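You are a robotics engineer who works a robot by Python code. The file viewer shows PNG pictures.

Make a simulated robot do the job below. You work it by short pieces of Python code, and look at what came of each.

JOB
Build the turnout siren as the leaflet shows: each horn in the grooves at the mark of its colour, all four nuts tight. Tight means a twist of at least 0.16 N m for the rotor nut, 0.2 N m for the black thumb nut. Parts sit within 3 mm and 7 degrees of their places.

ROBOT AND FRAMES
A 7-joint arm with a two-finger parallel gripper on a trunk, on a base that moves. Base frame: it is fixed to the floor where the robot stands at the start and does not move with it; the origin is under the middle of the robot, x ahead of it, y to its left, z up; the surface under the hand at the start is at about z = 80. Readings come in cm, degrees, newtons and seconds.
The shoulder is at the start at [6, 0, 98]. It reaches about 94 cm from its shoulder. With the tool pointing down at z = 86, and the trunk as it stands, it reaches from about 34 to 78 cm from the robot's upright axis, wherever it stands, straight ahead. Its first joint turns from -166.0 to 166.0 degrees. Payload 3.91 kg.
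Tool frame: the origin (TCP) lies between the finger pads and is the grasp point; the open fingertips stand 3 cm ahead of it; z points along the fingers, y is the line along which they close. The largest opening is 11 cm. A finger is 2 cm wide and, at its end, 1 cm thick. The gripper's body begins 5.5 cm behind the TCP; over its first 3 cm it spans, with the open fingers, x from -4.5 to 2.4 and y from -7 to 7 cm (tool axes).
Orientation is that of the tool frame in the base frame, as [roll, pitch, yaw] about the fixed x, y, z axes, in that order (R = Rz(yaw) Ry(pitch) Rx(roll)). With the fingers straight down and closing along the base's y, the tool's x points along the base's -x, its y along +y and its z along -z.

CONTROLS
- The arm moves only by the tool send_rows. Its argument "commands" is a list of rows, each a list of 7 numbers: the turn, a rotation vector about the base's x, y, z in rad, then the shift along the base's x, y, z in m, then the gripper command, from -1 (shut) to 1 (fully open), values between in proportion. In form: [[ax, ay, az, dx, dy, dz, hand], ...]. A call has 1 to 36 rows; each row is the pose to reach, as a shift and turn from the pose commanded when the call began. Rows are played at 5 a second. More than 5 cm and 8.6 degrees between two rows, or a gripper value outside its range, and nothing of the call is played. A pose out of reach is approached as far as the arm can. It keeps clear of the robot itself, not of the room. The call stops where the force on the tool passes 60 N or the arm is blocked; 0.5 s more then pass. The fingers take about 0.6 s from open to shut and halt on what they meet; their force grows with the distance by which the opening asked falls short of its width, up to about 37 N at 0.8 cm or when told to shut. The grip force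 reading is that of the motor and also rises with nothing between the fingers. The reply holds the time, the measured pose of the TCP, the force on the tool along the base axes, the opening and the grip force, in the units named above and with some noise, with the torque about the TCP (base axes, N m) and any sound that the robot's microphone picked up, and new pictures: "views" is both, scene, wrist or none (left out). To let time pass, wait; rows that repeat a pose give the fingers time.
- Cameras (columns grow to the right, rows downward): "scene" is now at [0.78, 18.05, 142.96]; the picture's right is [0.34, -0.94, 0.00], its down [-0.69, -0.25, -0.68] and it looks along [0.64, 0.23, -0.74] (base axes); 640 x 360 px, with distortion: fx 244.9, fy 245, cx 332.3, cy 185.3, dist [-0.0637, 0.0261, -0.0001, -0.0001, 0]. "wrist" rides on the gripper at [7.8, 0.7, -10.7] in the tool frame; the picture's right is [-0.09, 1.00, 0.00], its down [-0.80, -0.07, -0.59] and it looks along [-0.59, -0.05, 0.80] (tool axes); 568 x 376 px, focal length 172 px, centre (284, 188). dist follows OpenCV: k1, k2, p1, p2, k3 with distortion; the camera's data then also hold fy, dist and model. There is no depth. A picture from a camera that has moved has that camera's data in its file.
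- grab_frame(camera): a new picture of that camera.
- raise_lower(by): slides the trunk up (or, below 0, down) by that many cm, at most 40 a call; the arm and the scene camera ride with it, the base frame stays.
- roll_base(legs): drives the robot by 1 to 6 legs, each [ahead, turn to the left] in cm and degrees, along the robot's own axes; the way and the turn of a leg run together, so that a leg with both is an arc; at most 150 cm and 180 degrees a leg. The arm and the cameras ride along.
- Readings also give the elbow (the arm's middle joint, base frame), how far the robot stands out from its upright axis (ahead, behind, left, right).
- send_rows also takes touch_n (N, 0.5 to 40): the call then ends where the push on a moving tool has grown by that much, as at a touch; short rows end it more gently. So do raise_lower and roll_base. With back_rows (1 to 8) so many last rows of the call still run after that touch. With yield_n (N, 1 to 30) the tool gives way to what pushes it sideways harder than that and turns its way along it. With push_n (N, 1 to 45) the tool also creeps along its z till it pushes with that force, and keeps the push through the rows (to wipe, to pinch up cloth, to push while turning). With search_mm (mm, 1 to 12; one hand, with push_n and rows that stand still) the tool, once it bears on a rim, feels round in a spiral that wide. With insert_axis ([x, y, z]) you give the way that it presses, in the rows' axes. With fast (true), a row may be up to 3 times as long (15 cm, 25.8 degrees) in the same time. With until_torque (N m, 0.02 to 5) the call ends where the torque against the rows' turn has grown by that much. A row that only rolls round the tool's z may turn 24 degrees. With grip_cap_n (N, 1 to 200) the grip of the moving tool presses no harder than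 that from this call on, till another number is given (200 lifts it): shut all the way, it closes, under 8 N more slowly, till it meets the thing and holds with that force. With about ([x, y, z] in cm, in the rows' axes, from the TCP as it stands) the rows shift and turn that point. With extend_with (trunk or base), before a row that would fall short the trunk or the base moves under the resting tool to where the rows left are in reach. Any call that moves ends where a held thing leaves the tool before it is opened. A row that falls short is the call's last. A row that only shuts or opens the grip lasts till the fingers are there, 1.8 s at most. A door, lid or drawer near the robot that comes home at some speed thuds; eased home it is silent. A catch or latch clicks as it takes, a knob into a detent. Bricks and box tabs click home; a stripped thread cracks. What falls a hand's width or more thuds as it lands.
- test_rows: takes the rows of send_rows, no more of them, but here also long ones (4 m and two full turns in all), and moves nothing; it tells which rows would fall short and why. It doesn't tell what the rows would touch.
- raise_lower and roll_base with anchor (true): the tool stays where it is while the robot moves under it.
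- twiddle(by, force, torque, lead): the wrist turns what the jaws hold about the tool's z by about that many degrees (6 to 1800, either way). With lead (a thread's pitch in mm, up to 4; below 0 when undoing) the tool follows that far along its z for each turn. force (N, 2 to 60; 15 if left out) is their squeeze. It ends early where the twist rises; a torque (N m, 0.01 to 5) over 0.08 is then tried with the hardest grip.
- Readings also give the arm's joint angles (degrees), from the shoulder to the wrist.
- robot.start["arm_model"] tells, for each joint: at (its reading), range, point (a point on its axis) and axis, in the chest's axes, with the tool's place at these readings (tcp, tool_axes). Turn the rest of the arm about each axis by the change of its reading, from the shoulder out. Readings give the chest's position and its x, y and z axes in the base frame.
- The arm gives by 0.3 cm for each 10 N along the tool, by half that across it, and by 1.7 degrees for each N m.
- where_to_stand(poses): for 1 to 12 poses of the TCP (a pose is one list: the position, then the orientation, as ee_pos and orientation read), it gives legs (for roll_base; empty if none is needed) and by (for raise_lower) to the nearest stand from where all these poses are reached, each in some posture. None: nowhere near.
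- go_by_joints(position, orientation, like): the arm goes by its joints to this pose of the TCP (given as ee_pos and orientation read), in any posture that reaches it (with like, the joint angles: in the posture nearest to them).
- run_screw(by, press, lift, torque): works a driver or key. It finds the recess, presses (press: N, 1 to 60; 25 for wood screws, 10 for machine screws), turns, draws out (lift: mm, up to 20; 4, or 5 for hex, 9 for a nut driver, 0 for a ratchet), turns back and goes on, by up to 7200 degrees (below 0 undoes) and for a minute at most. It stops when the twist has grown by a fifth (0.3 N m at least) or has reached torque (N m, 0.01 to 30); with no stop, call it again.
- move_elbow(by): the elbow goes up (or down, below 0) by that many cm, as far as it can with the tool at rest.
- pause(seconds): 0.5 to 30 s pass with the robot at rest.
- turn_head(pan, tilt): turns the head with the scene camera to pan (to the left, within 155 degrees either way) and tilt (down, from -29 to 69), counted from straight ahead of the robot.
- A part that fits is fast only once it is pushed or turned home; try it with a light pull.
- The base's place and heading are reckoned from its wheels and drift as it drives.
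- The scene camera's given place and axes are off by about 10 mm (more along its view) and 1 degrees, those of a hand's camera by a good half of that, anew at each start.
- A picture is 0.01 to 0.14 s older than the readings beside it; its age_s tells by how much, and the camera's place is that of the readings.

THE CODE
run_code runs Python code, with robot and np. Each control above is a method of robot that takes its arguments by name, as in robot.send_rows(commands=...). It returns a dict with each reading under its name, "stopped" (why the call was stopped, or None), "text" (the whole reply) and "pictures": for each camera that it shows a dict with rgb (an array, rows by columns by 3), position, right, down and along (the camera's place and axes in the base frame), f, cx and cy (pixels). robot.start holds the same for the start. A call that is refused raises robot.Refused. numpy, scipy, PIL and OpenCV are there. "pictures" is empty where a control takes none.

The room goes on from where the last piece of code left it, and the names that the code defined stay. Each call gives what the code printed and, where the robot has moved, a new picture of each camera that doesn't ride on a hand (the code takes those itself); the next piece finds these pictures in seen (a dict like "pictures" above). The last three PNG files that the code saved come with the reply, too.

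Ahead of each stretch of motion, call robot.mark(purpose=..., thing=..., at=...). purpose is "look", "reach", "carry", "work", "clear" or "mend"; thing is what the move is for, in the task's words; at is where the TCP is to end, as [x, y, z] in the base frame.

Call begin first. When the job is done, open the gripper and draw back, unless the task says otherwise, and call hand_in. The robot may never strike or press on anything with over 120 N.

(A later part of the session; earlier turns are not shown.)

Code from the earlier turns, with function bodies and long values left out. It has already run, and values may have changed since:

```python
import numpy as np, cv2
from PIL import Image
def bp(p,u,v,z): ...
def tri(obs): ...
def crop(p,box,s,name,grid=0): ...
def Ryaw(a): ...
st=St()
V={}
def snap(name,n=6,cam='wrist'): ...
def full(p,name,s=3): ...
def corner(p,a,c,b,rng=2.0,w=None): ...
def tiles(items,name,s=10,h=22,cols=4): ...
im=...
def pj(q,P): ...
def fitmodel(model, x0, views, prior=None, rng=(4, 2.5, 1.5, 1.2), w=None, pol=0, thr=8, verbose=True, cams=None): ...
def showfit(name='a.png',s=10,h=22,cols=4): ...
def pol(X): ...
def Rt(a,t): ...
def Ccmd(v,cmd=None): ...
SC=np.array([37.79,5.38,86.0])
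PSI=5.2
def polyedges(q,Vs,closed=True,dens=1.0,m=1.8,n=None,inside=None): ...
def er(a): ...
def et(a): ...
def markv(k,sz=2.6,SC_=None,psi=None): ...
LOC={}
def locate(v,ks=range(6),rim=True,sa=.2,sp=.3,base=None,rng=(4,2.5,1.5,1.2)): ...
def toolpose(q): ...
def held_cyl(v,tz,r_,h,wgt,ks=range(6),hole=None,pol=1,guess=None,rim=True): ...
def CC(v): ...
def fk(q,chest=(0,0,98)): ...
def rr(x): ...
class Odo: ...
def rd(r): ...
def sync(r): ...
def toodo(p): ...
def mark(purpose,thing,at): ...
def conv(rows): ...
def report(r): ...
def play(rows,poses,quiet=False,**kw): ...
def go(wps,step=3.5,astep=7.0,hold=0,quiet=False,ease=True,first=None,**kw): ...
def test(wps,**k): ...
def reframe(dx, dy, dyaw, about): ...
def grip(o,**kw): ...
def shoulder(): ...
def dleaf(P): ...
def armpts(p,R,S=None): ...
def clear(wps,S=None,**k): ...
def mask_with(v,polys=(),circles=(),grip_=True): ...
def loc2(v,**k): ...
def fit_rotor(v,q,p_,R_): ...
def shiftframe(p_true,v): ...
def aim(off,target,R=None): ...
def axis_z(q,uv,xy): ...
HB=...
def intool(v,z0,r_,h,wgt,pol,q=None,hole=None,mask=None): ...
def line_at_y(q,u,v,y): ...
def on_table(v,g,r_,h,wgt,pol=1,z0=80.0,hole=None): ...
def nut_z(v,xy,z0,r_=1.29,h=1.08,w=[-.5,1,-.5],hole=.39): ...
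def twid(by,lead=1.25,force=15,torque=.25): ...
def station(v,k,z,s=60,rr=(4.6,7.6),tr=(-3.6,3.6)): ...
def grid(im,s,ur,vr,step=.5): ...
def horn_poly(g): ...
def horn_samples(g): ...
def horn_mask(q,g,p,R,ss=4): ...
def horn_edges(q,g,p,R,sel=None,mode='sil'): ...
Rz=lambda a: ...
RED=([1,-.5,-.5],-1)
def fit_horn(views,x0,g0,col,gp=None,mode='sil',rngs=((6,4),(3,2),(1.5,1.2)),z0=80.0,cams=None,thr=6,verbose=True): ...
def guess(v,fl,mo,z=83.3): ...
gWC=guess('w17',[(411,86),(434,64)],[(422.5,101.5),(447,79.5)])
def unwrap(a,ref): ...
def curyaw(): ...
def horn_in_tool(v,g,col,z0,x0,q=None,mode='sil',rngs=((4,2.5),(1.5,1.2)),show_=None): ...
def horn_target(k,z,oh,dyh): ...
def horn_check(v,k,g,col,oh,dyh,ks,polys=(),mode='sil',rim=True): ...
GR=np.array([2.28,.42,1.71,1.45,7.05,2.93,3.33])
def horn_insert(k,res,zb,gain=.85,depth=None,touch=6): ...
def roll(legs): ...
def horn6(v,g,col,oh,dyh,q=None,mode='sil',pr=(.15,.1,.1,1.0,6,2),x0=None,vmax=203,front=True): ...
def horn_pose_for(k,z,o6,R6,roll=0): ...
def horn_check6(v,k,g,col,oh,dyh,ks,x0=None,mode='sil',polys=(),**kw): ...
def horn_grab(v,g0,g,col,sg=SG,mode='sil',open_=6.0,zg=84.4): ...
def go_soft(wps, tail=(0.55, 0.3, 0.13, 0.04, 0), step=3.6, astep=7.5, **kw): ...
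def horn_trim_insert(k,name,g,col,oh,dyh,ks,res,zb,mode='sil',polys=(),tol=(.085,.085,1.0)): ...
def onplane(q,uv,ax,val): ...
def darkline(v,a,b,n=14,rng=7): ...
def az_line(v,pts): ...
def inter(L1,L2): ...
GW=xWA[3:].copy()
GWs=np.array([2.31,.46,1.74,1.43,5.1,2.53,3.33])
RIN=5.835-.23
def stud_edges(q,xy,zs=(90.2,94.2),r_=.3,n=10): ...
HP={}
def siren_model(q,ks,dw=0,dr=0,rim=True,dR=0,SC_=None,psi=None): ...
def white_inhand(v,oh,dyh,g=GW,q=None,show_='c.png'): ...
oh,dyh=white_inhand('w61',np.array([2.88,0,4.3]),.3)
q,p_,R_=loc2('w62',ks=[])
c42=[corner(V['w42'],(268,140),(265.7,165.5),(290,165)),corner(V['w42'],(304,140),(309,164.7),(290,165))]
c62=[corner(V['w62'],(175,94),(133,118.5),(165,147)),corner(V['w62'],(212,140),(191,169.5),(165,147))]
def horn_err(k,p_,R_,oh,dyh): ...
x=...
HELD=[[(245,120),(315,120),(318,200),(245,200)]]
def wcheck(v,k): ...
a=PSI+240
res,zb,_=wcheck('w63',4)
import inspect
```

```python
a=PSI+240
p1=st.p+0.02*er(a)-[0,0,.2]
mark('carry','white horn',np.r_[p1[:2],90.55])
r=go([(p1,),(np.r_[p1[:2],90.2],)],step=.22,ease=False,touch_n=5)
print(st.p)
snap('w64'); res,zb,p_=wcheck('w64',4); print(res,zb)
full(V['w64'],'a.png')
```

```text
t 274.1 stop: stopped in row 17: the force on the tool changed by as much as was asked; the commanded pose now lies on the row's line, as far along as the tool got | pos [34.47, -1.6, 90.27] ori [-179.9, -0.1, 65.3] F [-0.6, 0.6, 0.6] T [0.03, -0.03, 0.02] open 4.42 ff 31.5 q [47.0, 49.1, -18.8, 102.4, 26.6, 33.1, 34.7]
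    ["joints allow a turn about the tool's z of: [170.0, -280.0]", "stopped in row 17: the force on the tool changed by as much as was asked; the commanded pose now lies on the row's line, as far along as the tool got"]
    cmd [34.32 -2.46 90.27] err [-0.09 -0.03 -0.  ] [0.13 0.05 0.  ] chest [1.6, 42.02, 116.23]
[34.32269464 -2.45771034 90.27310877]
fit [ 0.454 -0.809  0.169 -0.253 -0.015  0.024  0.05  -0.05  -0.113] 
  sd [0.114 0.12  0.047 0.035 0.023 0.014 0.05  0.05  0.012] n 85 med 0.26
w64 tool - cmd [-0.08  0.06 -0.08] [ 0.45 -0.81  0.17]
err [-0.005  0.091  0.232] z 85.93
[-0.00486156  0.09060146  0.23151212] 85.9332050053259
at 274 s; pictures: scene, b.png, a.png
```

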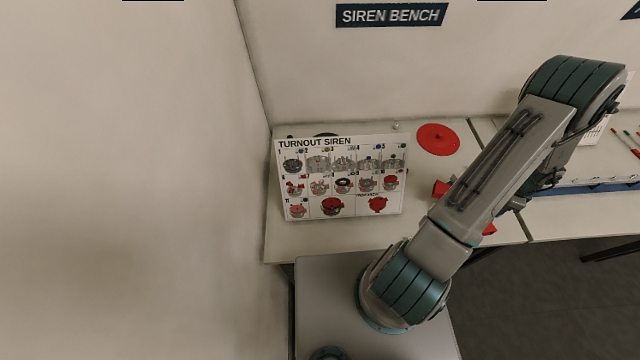

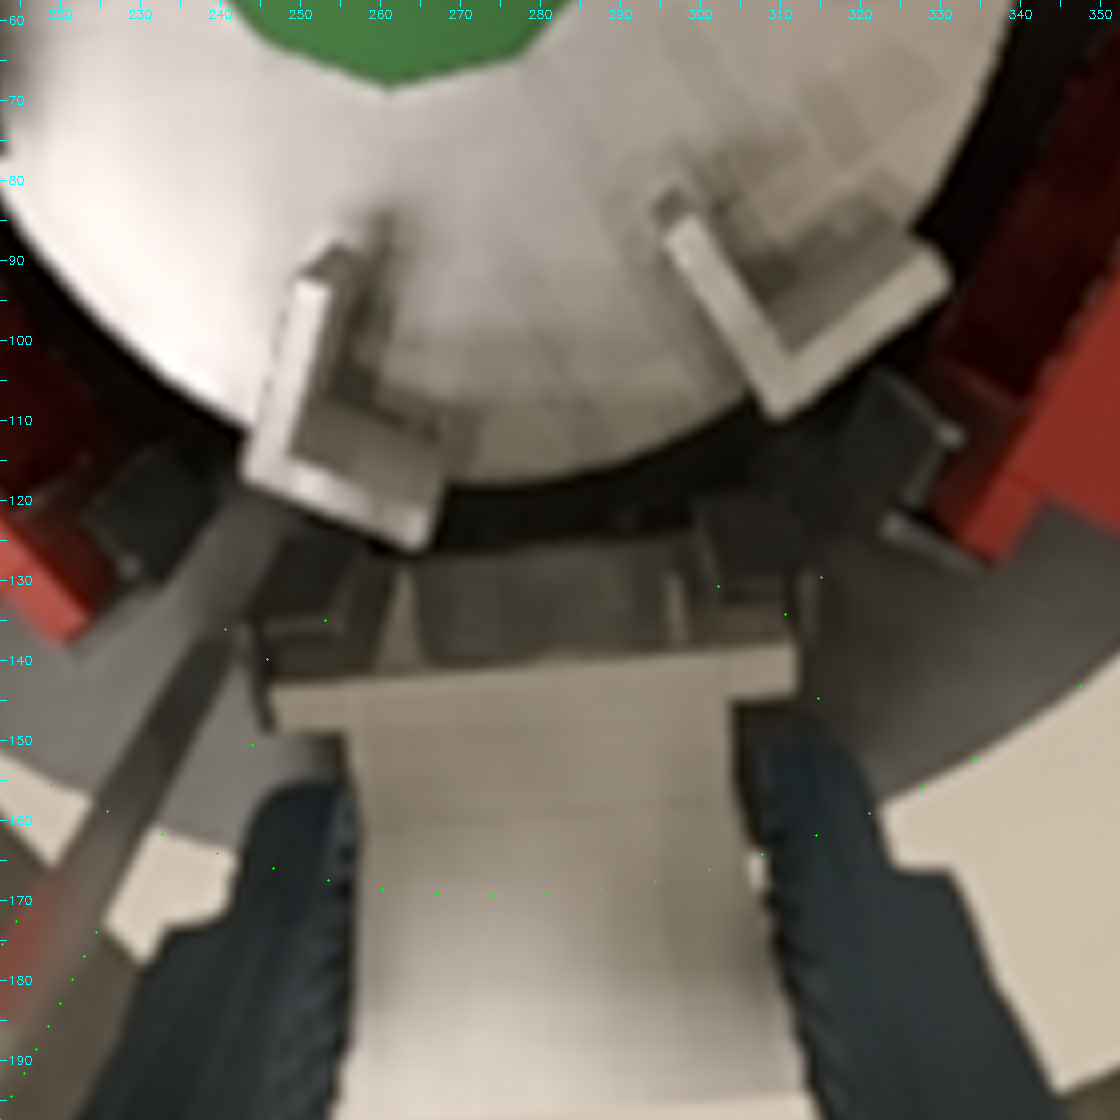

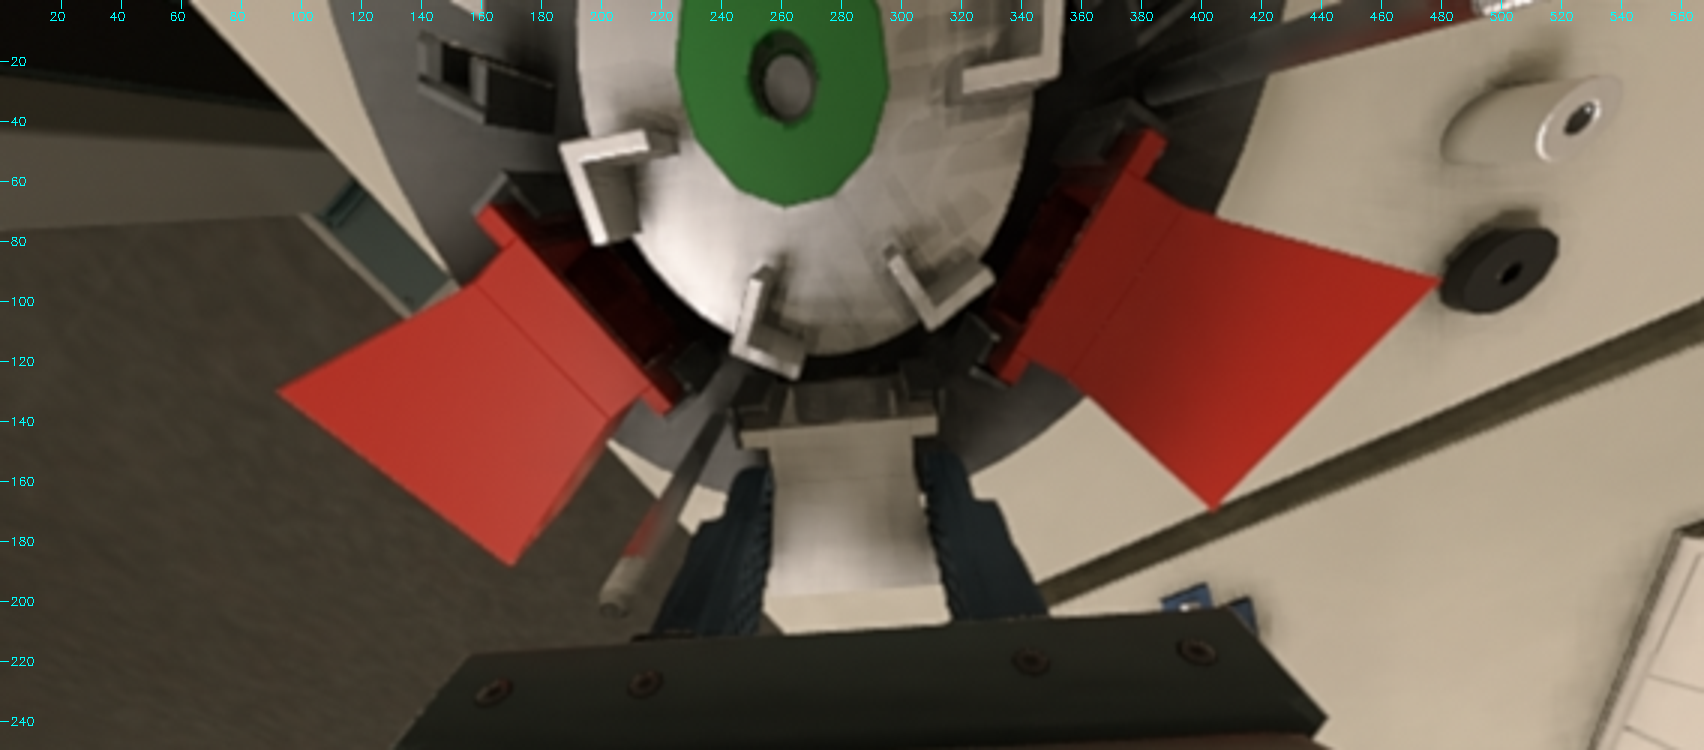

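```python
tiles([(V['w63'],(283,160),None),(V['w64'],(283,160),None)],'b.png',7,55)
o2,dy2=white_inhand('w64',oh,dyh); print(oh,dyh)
```

```text
Traceback (most recent call last):
  File "code93", line 1, in <module>
    tiles([(V['w63'],(283,160),None),(V['w64'],(283,160),None)],'b.png',7,55)
    ~~~~~^^^^^^^^^^^^^^^^^^^^^^^^^^^^^^^^^^^^^^^^^^^^^^^^^^^^^^^^^^^^^^^^^^^^
  File "code8", line 70, in tiles
    for q in pts: cv2.circle(a,(int((q[0]-u0+.5)*s),int((q[1]-v0+.5)*s)),1,(0,255,0),-1)
             ^^^
TypeError: 'NoneType' object is not iterable
at 274 s; pictures: none, as the robot has not moved
```

```python
tiles([(V['w63'],(283,160),[]),(V['w64'],(283,160),[])],'b.png',7,55)
o2,dy2=white_inhand('w64',oh,dyh); print(oh,dyh)
o2,dy2=white_inhand('w63',oh,dyh,show_='a.png')
```

```text
fit [  35.533    0.115 -114.801] 
  sd [0.011 0.009 0.244] n 37 med 0.2
in tool [2.843 0.004 4.3  ] yaw 0.3
[2.89       0.00090731 4.3       ] 0.35943958498833695
fit [  35.521    0.135 -113.759] 
  sd [0.015 0.012 0.376] n 24 med 0.19
in tool [ 2.836 -0.014  4.3  ] yaw 1.34
at 274 s; pictures: b.png, c.png, a.png
```

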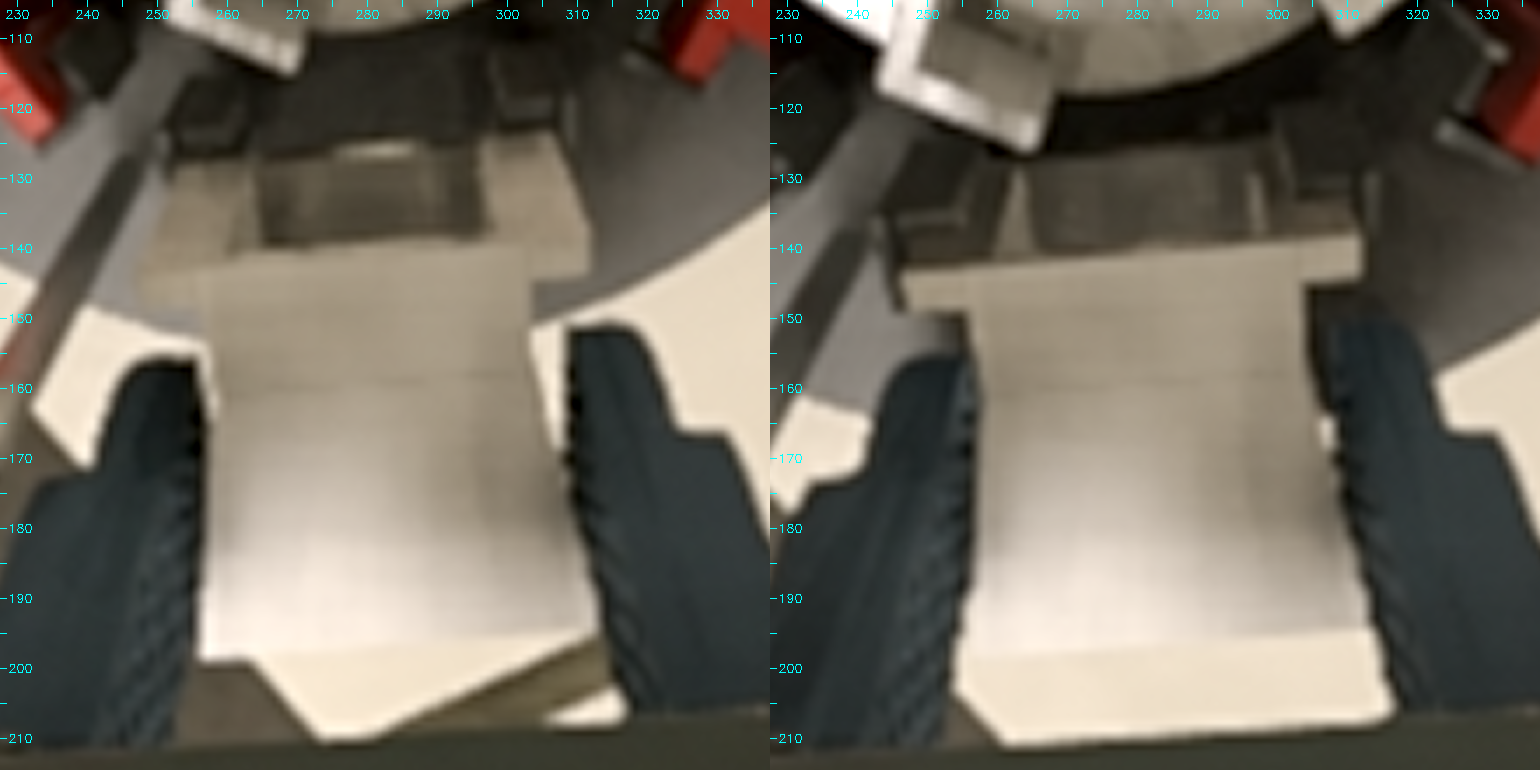

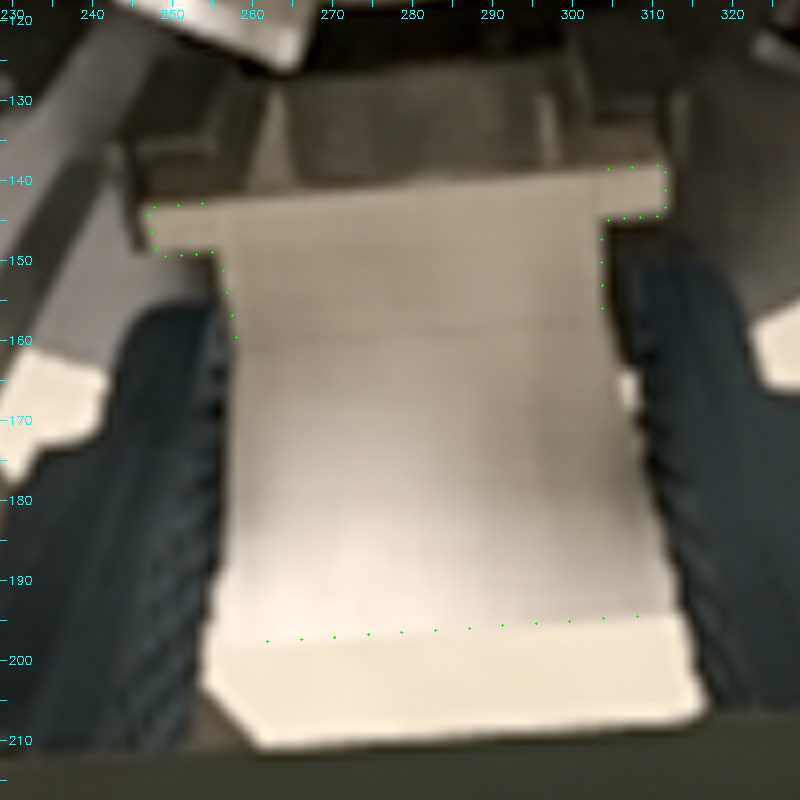

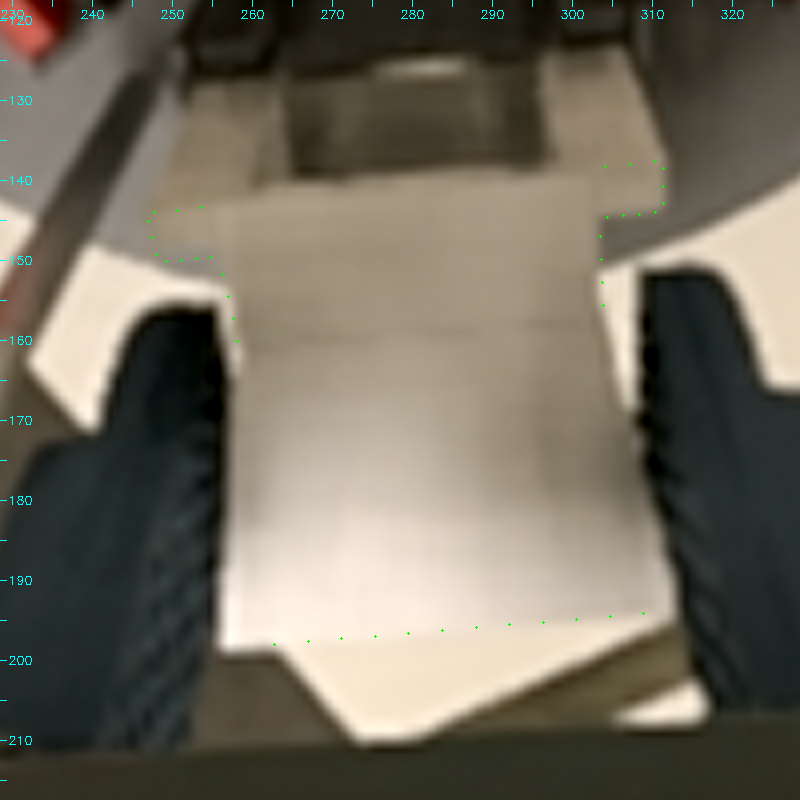

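```python
for v in ['w17','w18','w55','w56','w57','w58']:
    if v in V:
        q=Ccmd(v); print(v,V[v]['cmd'][0].round(1),np.round(V[v]['cmd'][1].as_euler('xyz',degrees=True)),pj(q,[[67.05,70.06,83.3],[69.05,53.25,80.5]]).round(0).tolist())
full(V['w17'],'a.png'); full(V['w55'],'b.png')
print(gWC, GW, GWs, HB.shape, HB.min(0),HB.max(0))
```

```text
w17 [ 66.  42. 113.] [180.   0. 172.] [[422.0, 75.0], [333.0, 104.0]]
w18 [72.9 33.3 90. ] [180.   0. 172.] [[846.0, -67.0], [482.0, 52.0]]
w55 [58.4 14.7 88.6] [180.   0. 175.] [[842.0, 145.0], [590.0, 172.0]]
w56 [58.2 14.4 84.4] [180.   0. 174.] [[1000.0, 159.0], [653.0, 189.0]]
w57 [46.1  6.1 94. ] [-180.    0. -174.] [[594.0, 241.0], [492.0, 236.0]]
w58 [46.1  6.1 90.7] [-180.    0. -174.] [[619.0, 256.0], [508.0, 249.0]]
[67.04790901 70.05564001 42.19887944] [2.32646984 0.47615112 1.74841968 1.43124472 5.11253062 2.53135071 3.33041844] [2.31 0.46 1.74 1.43 5.1  2.53 3.33] (71, 3) [ -4.5  -6.5 -13.5] [10.   6.5  3. ]
at 274 s; pictures: a.png, b.png
```

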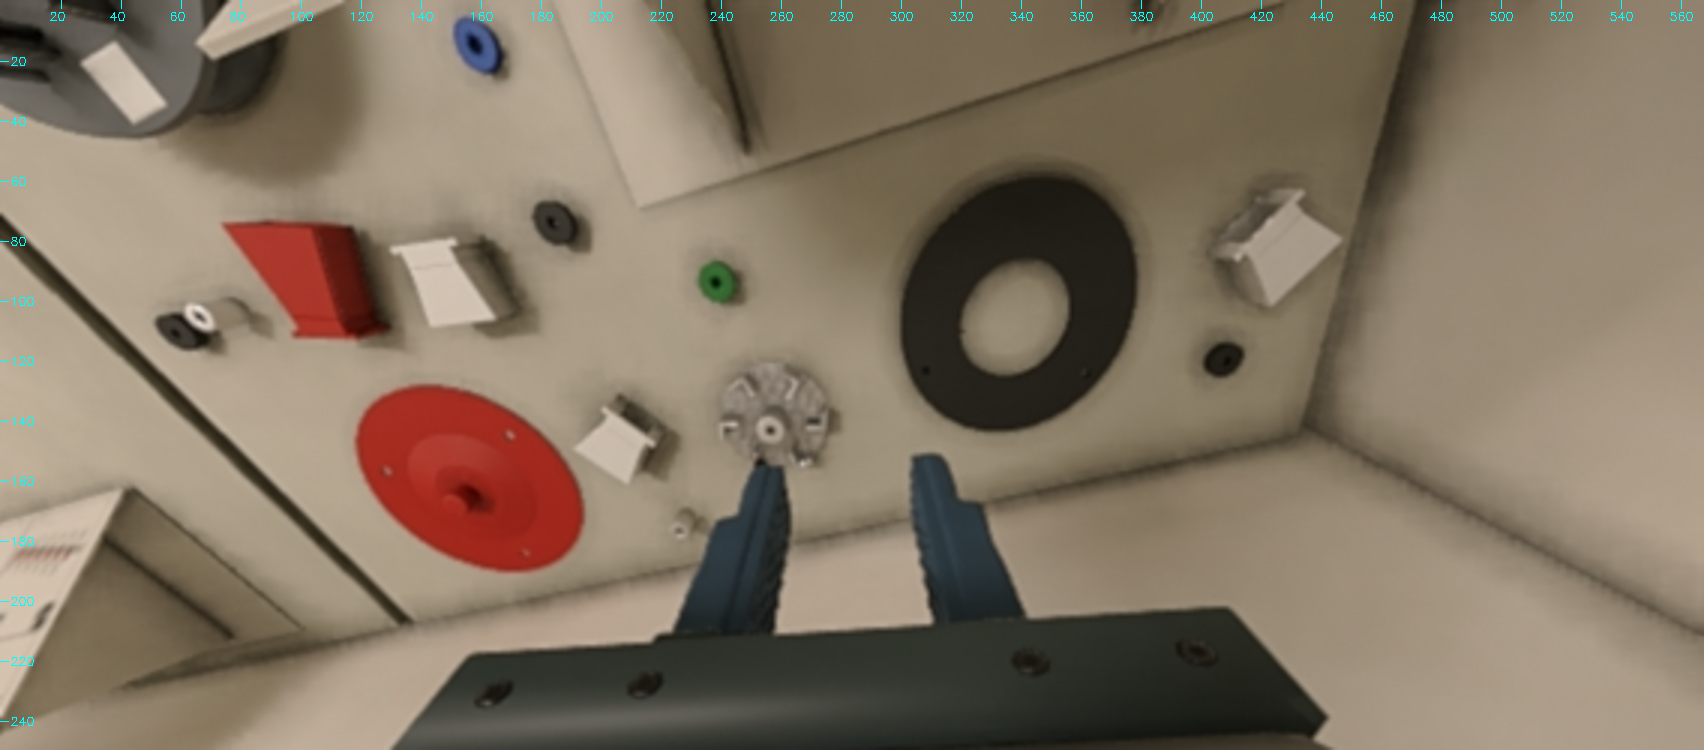

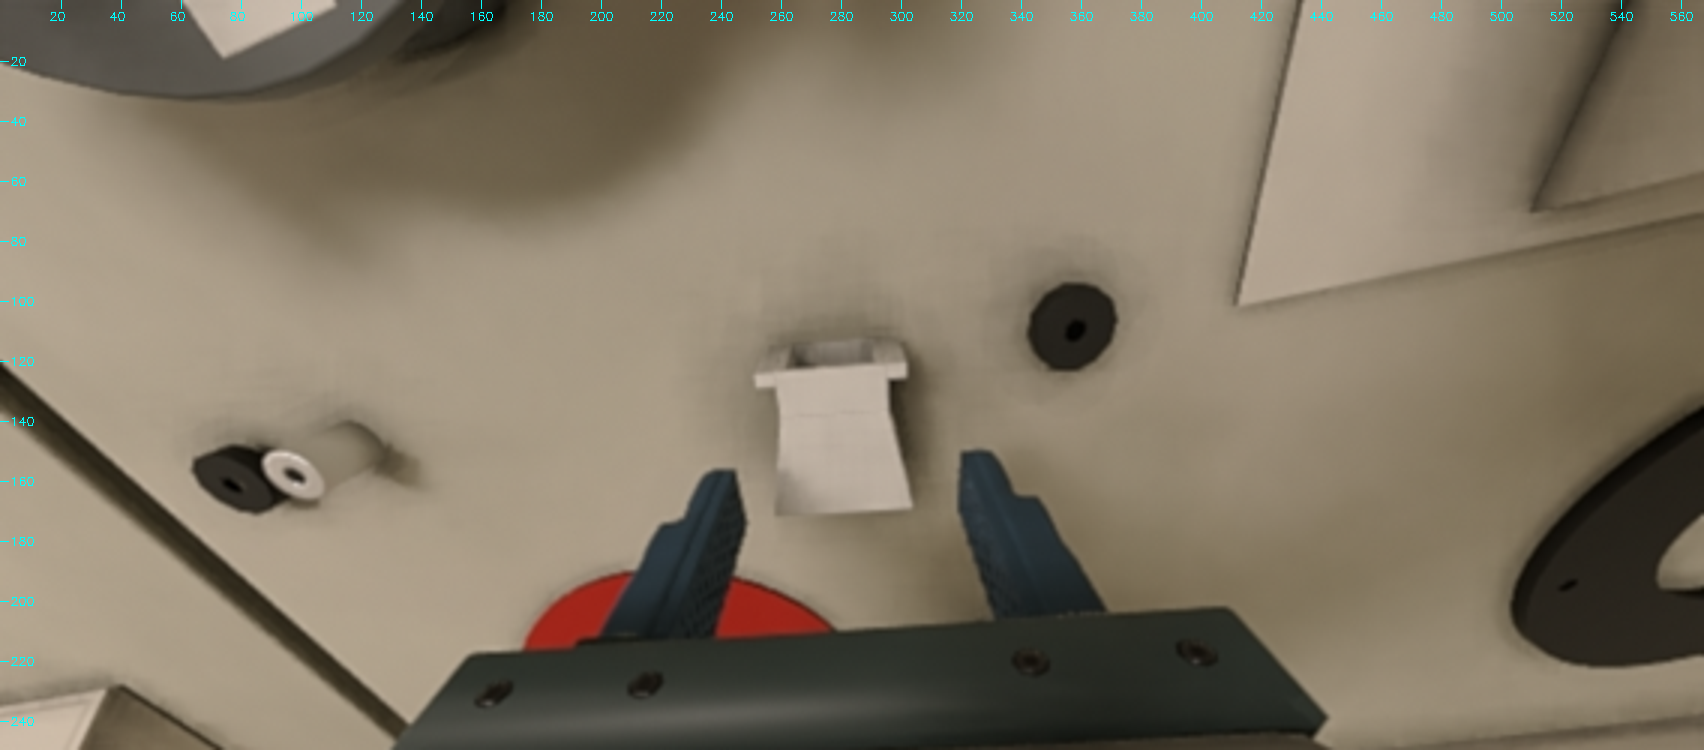

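```python
print(shiftframe(p_*[1,1,0]+[0,0,V['w64']['cmd'][0][2]],'w64'))
p0=st.p.copy()
wp=[(p0+[0,0,4.5],),(np.r_[p0[:2]+[1,1],99.5],Ryaw(-108)),([41,14,109],Ryaw(-60),6.5),([50,33,113],Ryaw(-20)),([63,56,112],Ryaw(20)),([66,66,103],Ryaw(38)),([66.6,68.6,92],Ryaw(42))]
clear(wp,step=4.2,astep=8); test(wp,step=4.2,astep=8)
```

```text
[-0.07889459  0.06168288  0.        ]
27 rows; reach 44.6 65.0 {'leaflet': (3.6, 'hand', [54.0, 40.0, 113.0]), 'leftwall': (1.6, 'hand', [67.0, 69.0, 92.0]), 'backwall': (11.7, 'hand', [67.0, 69.0, 92.0])}
27 every row is in reach
at 274 s; pictures: scene
```

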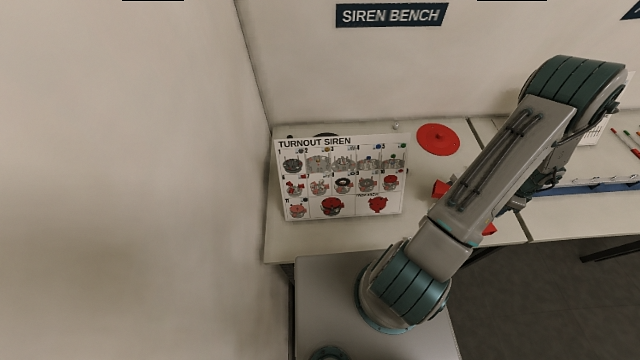

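```python
mark('clear','white horn',p0+[0,0,8.5])
grip(5.3)
r=go([(p0+[0,0,4.5],),(np.r_[p0[:2],98.5],)],step=2.0,quiet=True)
snap('w65')
mark('reach','white horn',[69.1,71.9,84.4])
wp=[([36,2,103],Ryaw(-100)),([41,14,109.5],Ryaw(-62),6.5),([50,33,113.5],Ryaw(-20)),([62,55,112.5],Ryaw(18)),([66,65,104],Ryaw(36))]
clear(wp,step=4.2,astep=8)
r=go(wp,step=4.2,astep=8); print(r['elbow'])
snap('w66'); full(V['w65'],'a.png'); full(V['w66'],'b.png')
```

```text
t 274.7 stop: None | pos [34.48, -1.6, 90.25] ori [-179.9, -0.1, 65.3] F [-0.4, -0.4, -0.7] T [0.01, 0.0, 0.01] open 5.32 ff 0.0 q [47.0, 49.1, -18.8, 102.3, 26.6, 33.1, 34.7]
    ['mean force: [-0.3, -0.05, 0.17]', "joints allow a turn about the tool's z of: [170.0, -280.0]"]
    cmd [34.24 -2.4  90.27] err [-0.08 -0.03 -0.02] [0.13 0.05 0.  ] chest [1.61, 42.01, 116.23]
23 rows; reach 44.8 63.5 {'leaflet': (4.0, 'hand', [52.0, 37.0, 113.0]), 'leftwall': (5.1, 'hand', [66.0, 65.0, 104.0]), 'backwall': (12.5, 'hand', [66.0, 65.0, 104.0])}
t 281.4 stop: None | pos [65.83, 66.35, 103.76] ori [-179.8, 0.0, -143.4] F [-0.7, 0.6, 0.9] T [0.02, 0.01, -0.02] open 6.51 ff 0.0 q [-12.2, 48.7, 13.8, 72.4, -12.2, 60.2, -6.6]
    ["joints allow a turn about the tool's z of: [210.0, -190.0]"]
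    cmd [ 66.  65. 104.] err [-0.01  0.3  -0.24] [-0.16 -0.12  0.2 ] chest [1.63, 42.05, 116.23]
[37.3, 50.87, 138.7]
at 281 s; pictures: scene, a.png, b.png
```

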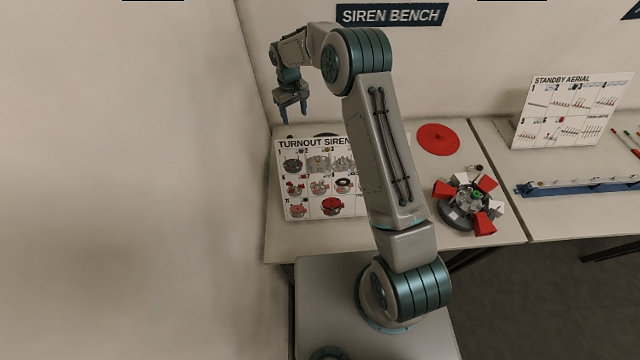

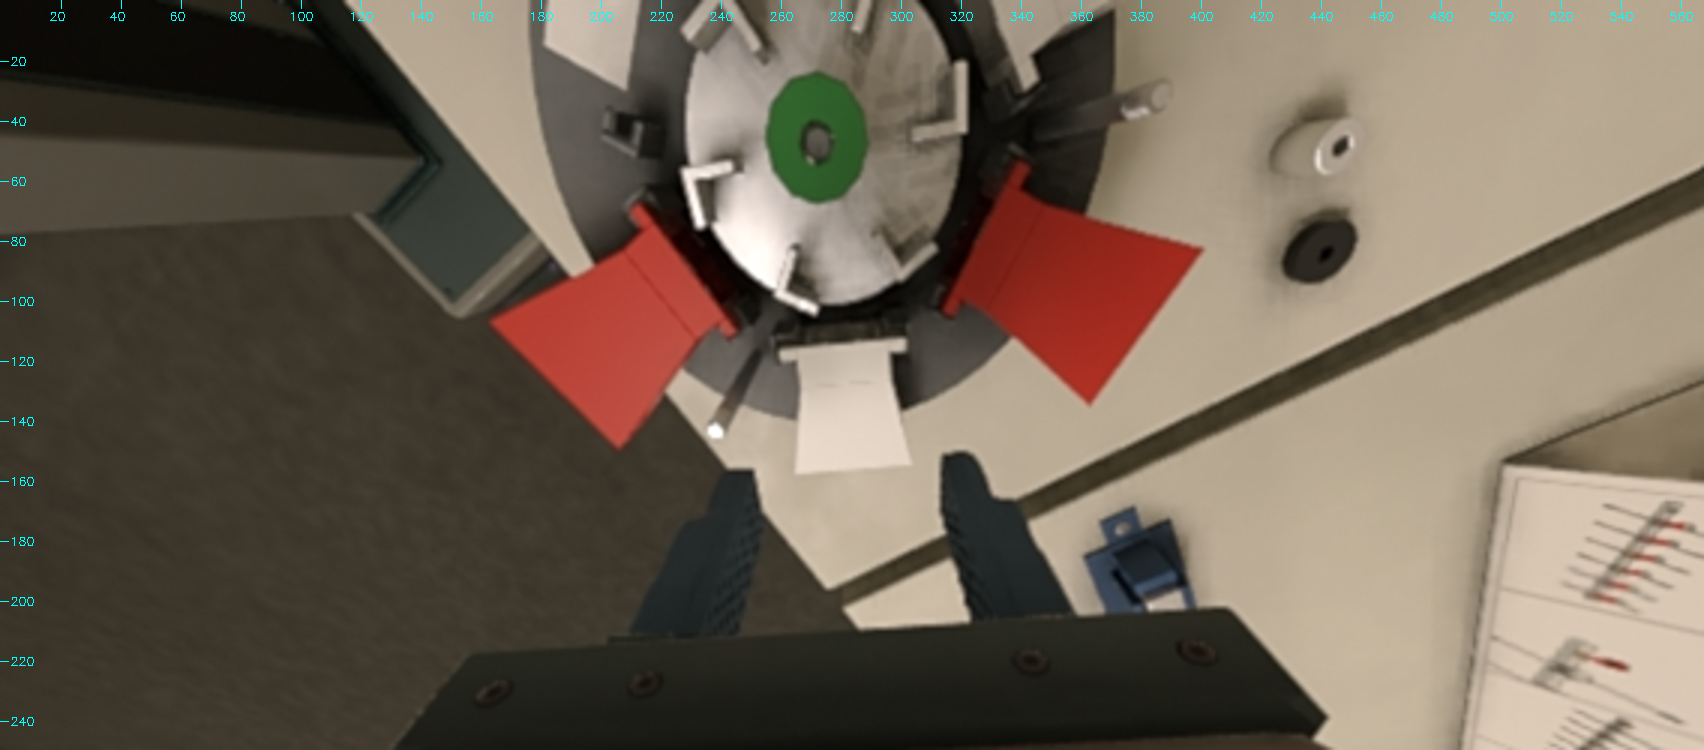

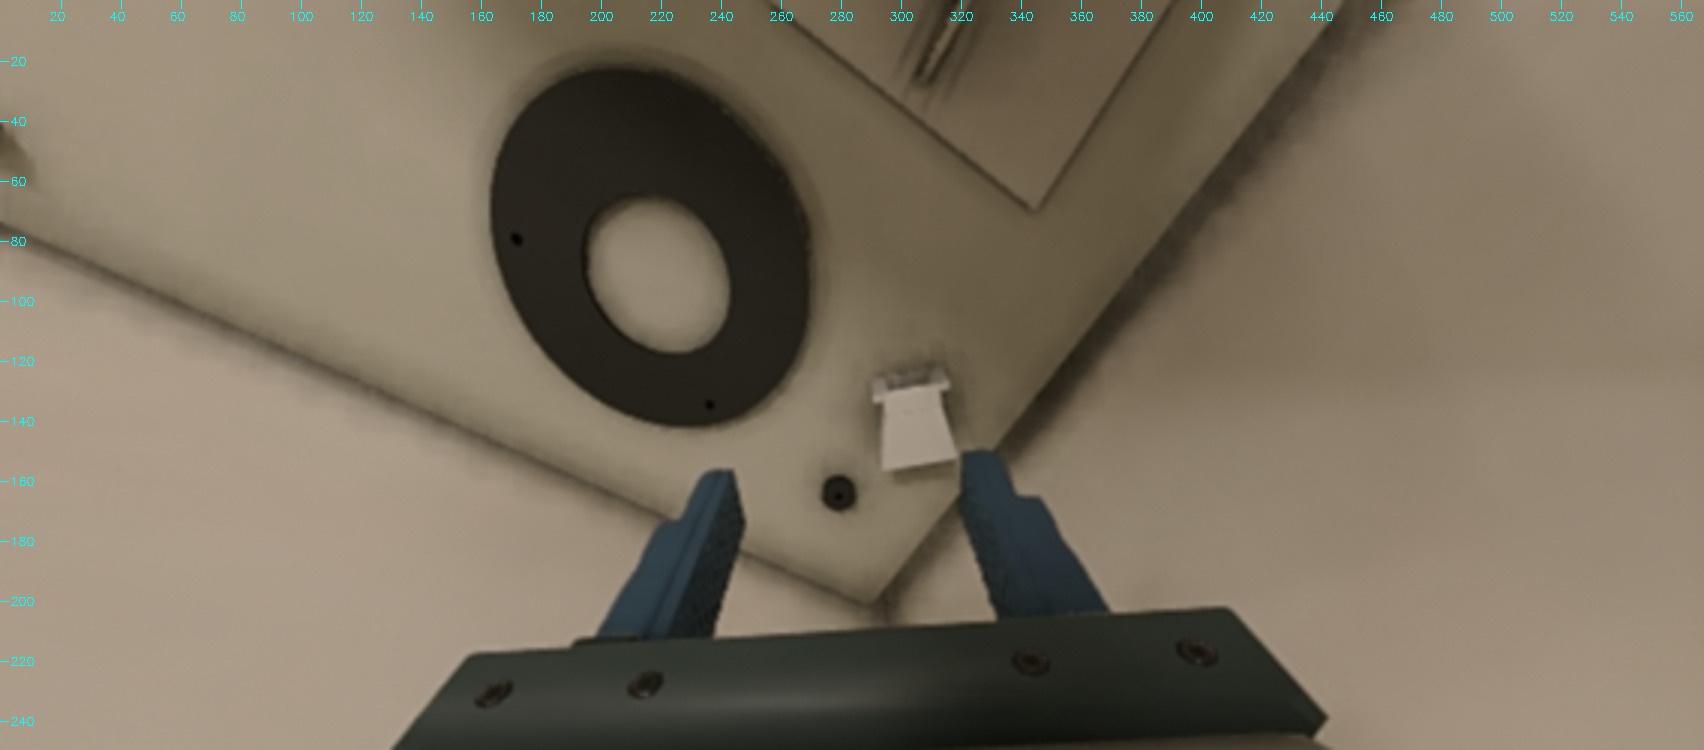

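```python
q=Ccmd('w66')
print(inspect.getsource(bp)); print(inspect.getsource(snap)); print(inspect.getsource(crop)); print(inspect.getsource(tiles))
for px in [(291,200),(320,162),(331,150),(360,114),(400,60),(440,3),(250,184),(150,135),(20,81)]:
    print(px,bp(q,px,80.0).round(2))
r=robot.grab_frame(camera='scene'); S=r['pictures']['scene']
from PIL import Image
im=Image.fromarray(S['rgb']); im.crop((230,10,350,150)).resize((1080,1260),Image.BICUBIC).save('a.png')
im.crop((220,100,320,360)).resize((500,1300),Image.BICUBIC).save('c.png')
print({k:S[k] for k in S if k!='rgb'})
```

```text
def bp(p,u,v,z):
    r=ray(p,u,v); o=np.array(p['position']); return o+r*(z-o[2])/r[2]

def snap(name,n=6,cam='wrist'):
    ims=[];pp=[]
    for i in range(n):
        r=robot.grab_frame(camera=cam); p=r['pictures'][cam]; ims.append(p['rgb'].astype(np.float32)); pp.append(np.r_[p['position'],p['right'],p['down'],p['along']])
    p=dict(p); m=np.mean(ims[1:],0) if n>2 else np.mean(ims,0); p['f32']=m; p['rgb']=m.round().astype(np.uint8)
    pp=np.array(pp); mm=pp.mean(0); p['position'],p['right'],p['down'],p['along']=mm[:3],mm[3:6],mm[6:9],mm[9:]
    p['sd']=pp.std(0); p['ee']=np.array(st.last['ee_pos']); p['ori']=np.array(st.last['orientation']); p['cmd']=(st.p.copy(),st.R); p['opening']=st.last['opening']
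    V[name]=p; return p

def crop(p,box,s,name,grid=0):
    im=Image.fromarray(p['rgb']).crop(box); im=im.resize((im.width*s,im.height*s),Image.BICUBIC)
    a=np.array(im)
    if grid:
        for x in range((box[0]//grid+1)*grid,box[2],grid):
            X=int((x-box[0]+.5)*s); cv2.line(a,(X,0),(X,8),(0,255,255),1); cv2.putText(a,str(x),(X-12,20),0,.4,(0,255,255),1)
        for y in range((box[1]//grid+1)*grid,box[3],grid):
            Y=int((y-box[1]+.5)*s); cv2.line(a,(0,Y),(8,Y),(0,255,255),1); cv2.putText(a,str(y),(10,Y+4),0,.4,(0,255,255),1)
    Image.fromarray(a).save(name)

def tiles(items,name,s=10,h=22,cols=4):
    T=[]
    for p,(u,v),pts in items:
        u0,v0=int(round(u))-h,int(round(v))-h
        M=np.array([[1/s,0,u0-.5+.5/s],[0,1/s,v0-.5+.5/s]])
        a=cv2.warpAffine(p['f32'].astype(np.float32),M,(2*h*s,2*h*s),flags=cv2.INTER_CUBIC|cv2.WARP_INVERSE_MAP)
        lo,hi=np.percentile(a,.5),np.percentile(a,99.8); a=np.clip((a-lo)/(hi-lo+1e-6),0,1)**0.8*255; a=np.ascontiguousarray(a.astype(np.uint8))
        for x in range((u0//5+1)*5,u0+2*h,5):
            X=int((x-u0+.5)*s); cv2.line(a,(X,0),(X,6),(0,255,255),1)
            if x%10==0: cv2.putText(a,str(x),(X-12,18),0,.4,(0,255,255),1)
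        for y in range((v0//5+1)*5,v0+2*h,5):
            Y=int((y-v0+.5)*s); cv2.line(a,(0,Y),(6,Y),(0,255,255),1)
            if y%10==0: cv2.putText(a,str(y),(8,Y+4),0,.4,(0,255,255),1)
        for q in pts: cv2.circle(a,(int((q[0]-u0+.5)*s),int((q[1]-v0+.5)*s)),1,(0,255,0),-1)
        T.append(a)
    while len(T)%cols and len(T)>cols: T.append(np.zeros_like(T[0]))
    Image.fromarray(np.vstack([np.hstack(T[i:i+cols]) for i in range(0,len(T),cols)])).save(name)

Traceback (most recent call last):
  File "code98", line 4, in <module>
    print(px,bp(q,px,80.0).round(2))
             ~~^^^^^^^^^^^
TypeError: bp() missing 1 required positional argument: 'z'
at 281 s; pictures: none, as the robot has not moved
```

```python
q=Ccmd('w66')
for px in [(291,200),(320,162),(331,150),(360,114),(400,60),(440,3),(250,184),(150,135),(20,81)]:
    print(px,bp(q,*px,80.0).round(2))
S=snap('s66',cam='scene')
from PIL import Image
crop(S,(230,10,350,150),9,'a.png',10)
crop(S,(0,0,640,360),3,'c.png',20)
print({k:S[k] for k in S if k not in('rgb','f32')})
```

```text
(291, 200) [83.98 78.41 80.  ]
(320, 162) [71.07 77.92 80.  ]
(331, 150) [67.53 78.13 80.  ]
(360, 114) [58.97 78.02 80.  ]
(400, 60) [49.61 77.41 80.  ]
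(440, 3) [42.51 76.66 80.  ]
(250, 184) [84.87 66.93 80.  ]
(150, 135) [84.28 44.29 80.  ]
(20, 81) [85.59 24.05 80.  ]
{'position': array([  1.13,  56.4 , 159.65]), 'right': array([-0.0455, -0.999 ,  0.0003]), 'down': array([-0.8471,  0.0384, -0.5301]), 'along': array([ 0.5295, -0.0243, -0.8479]), 'f': 244.9, 'cx': 332.3, 'cy': 185.3, 'fy': 245.0, 'dist': array([-0.0637,  0.0261, -0.0001, -0.0001,  0.    ]), 'model': 'radial', 'age_s': 0.031, 'sd': array([0., 0., 0., 0., 0., 0., 0., 0., 0., 0., 0., 0.]), 'ee': array([ 65.83,  66.35, 103.76]), 'ori': array([-179.8,    0. , -143.4]), 'cmd': (array([ 66.,  65., 104.]), Rotation.from_matrix(array([[-0.80901699, -0.58778525, -0.        ],
                            [-0.58778525,  0.80901699,  0.        ],
                            [-0.        ,  0.        , -1.        ]]))), 'opening': 6.51}
at 281 s; pictures: a.png, c.png
```

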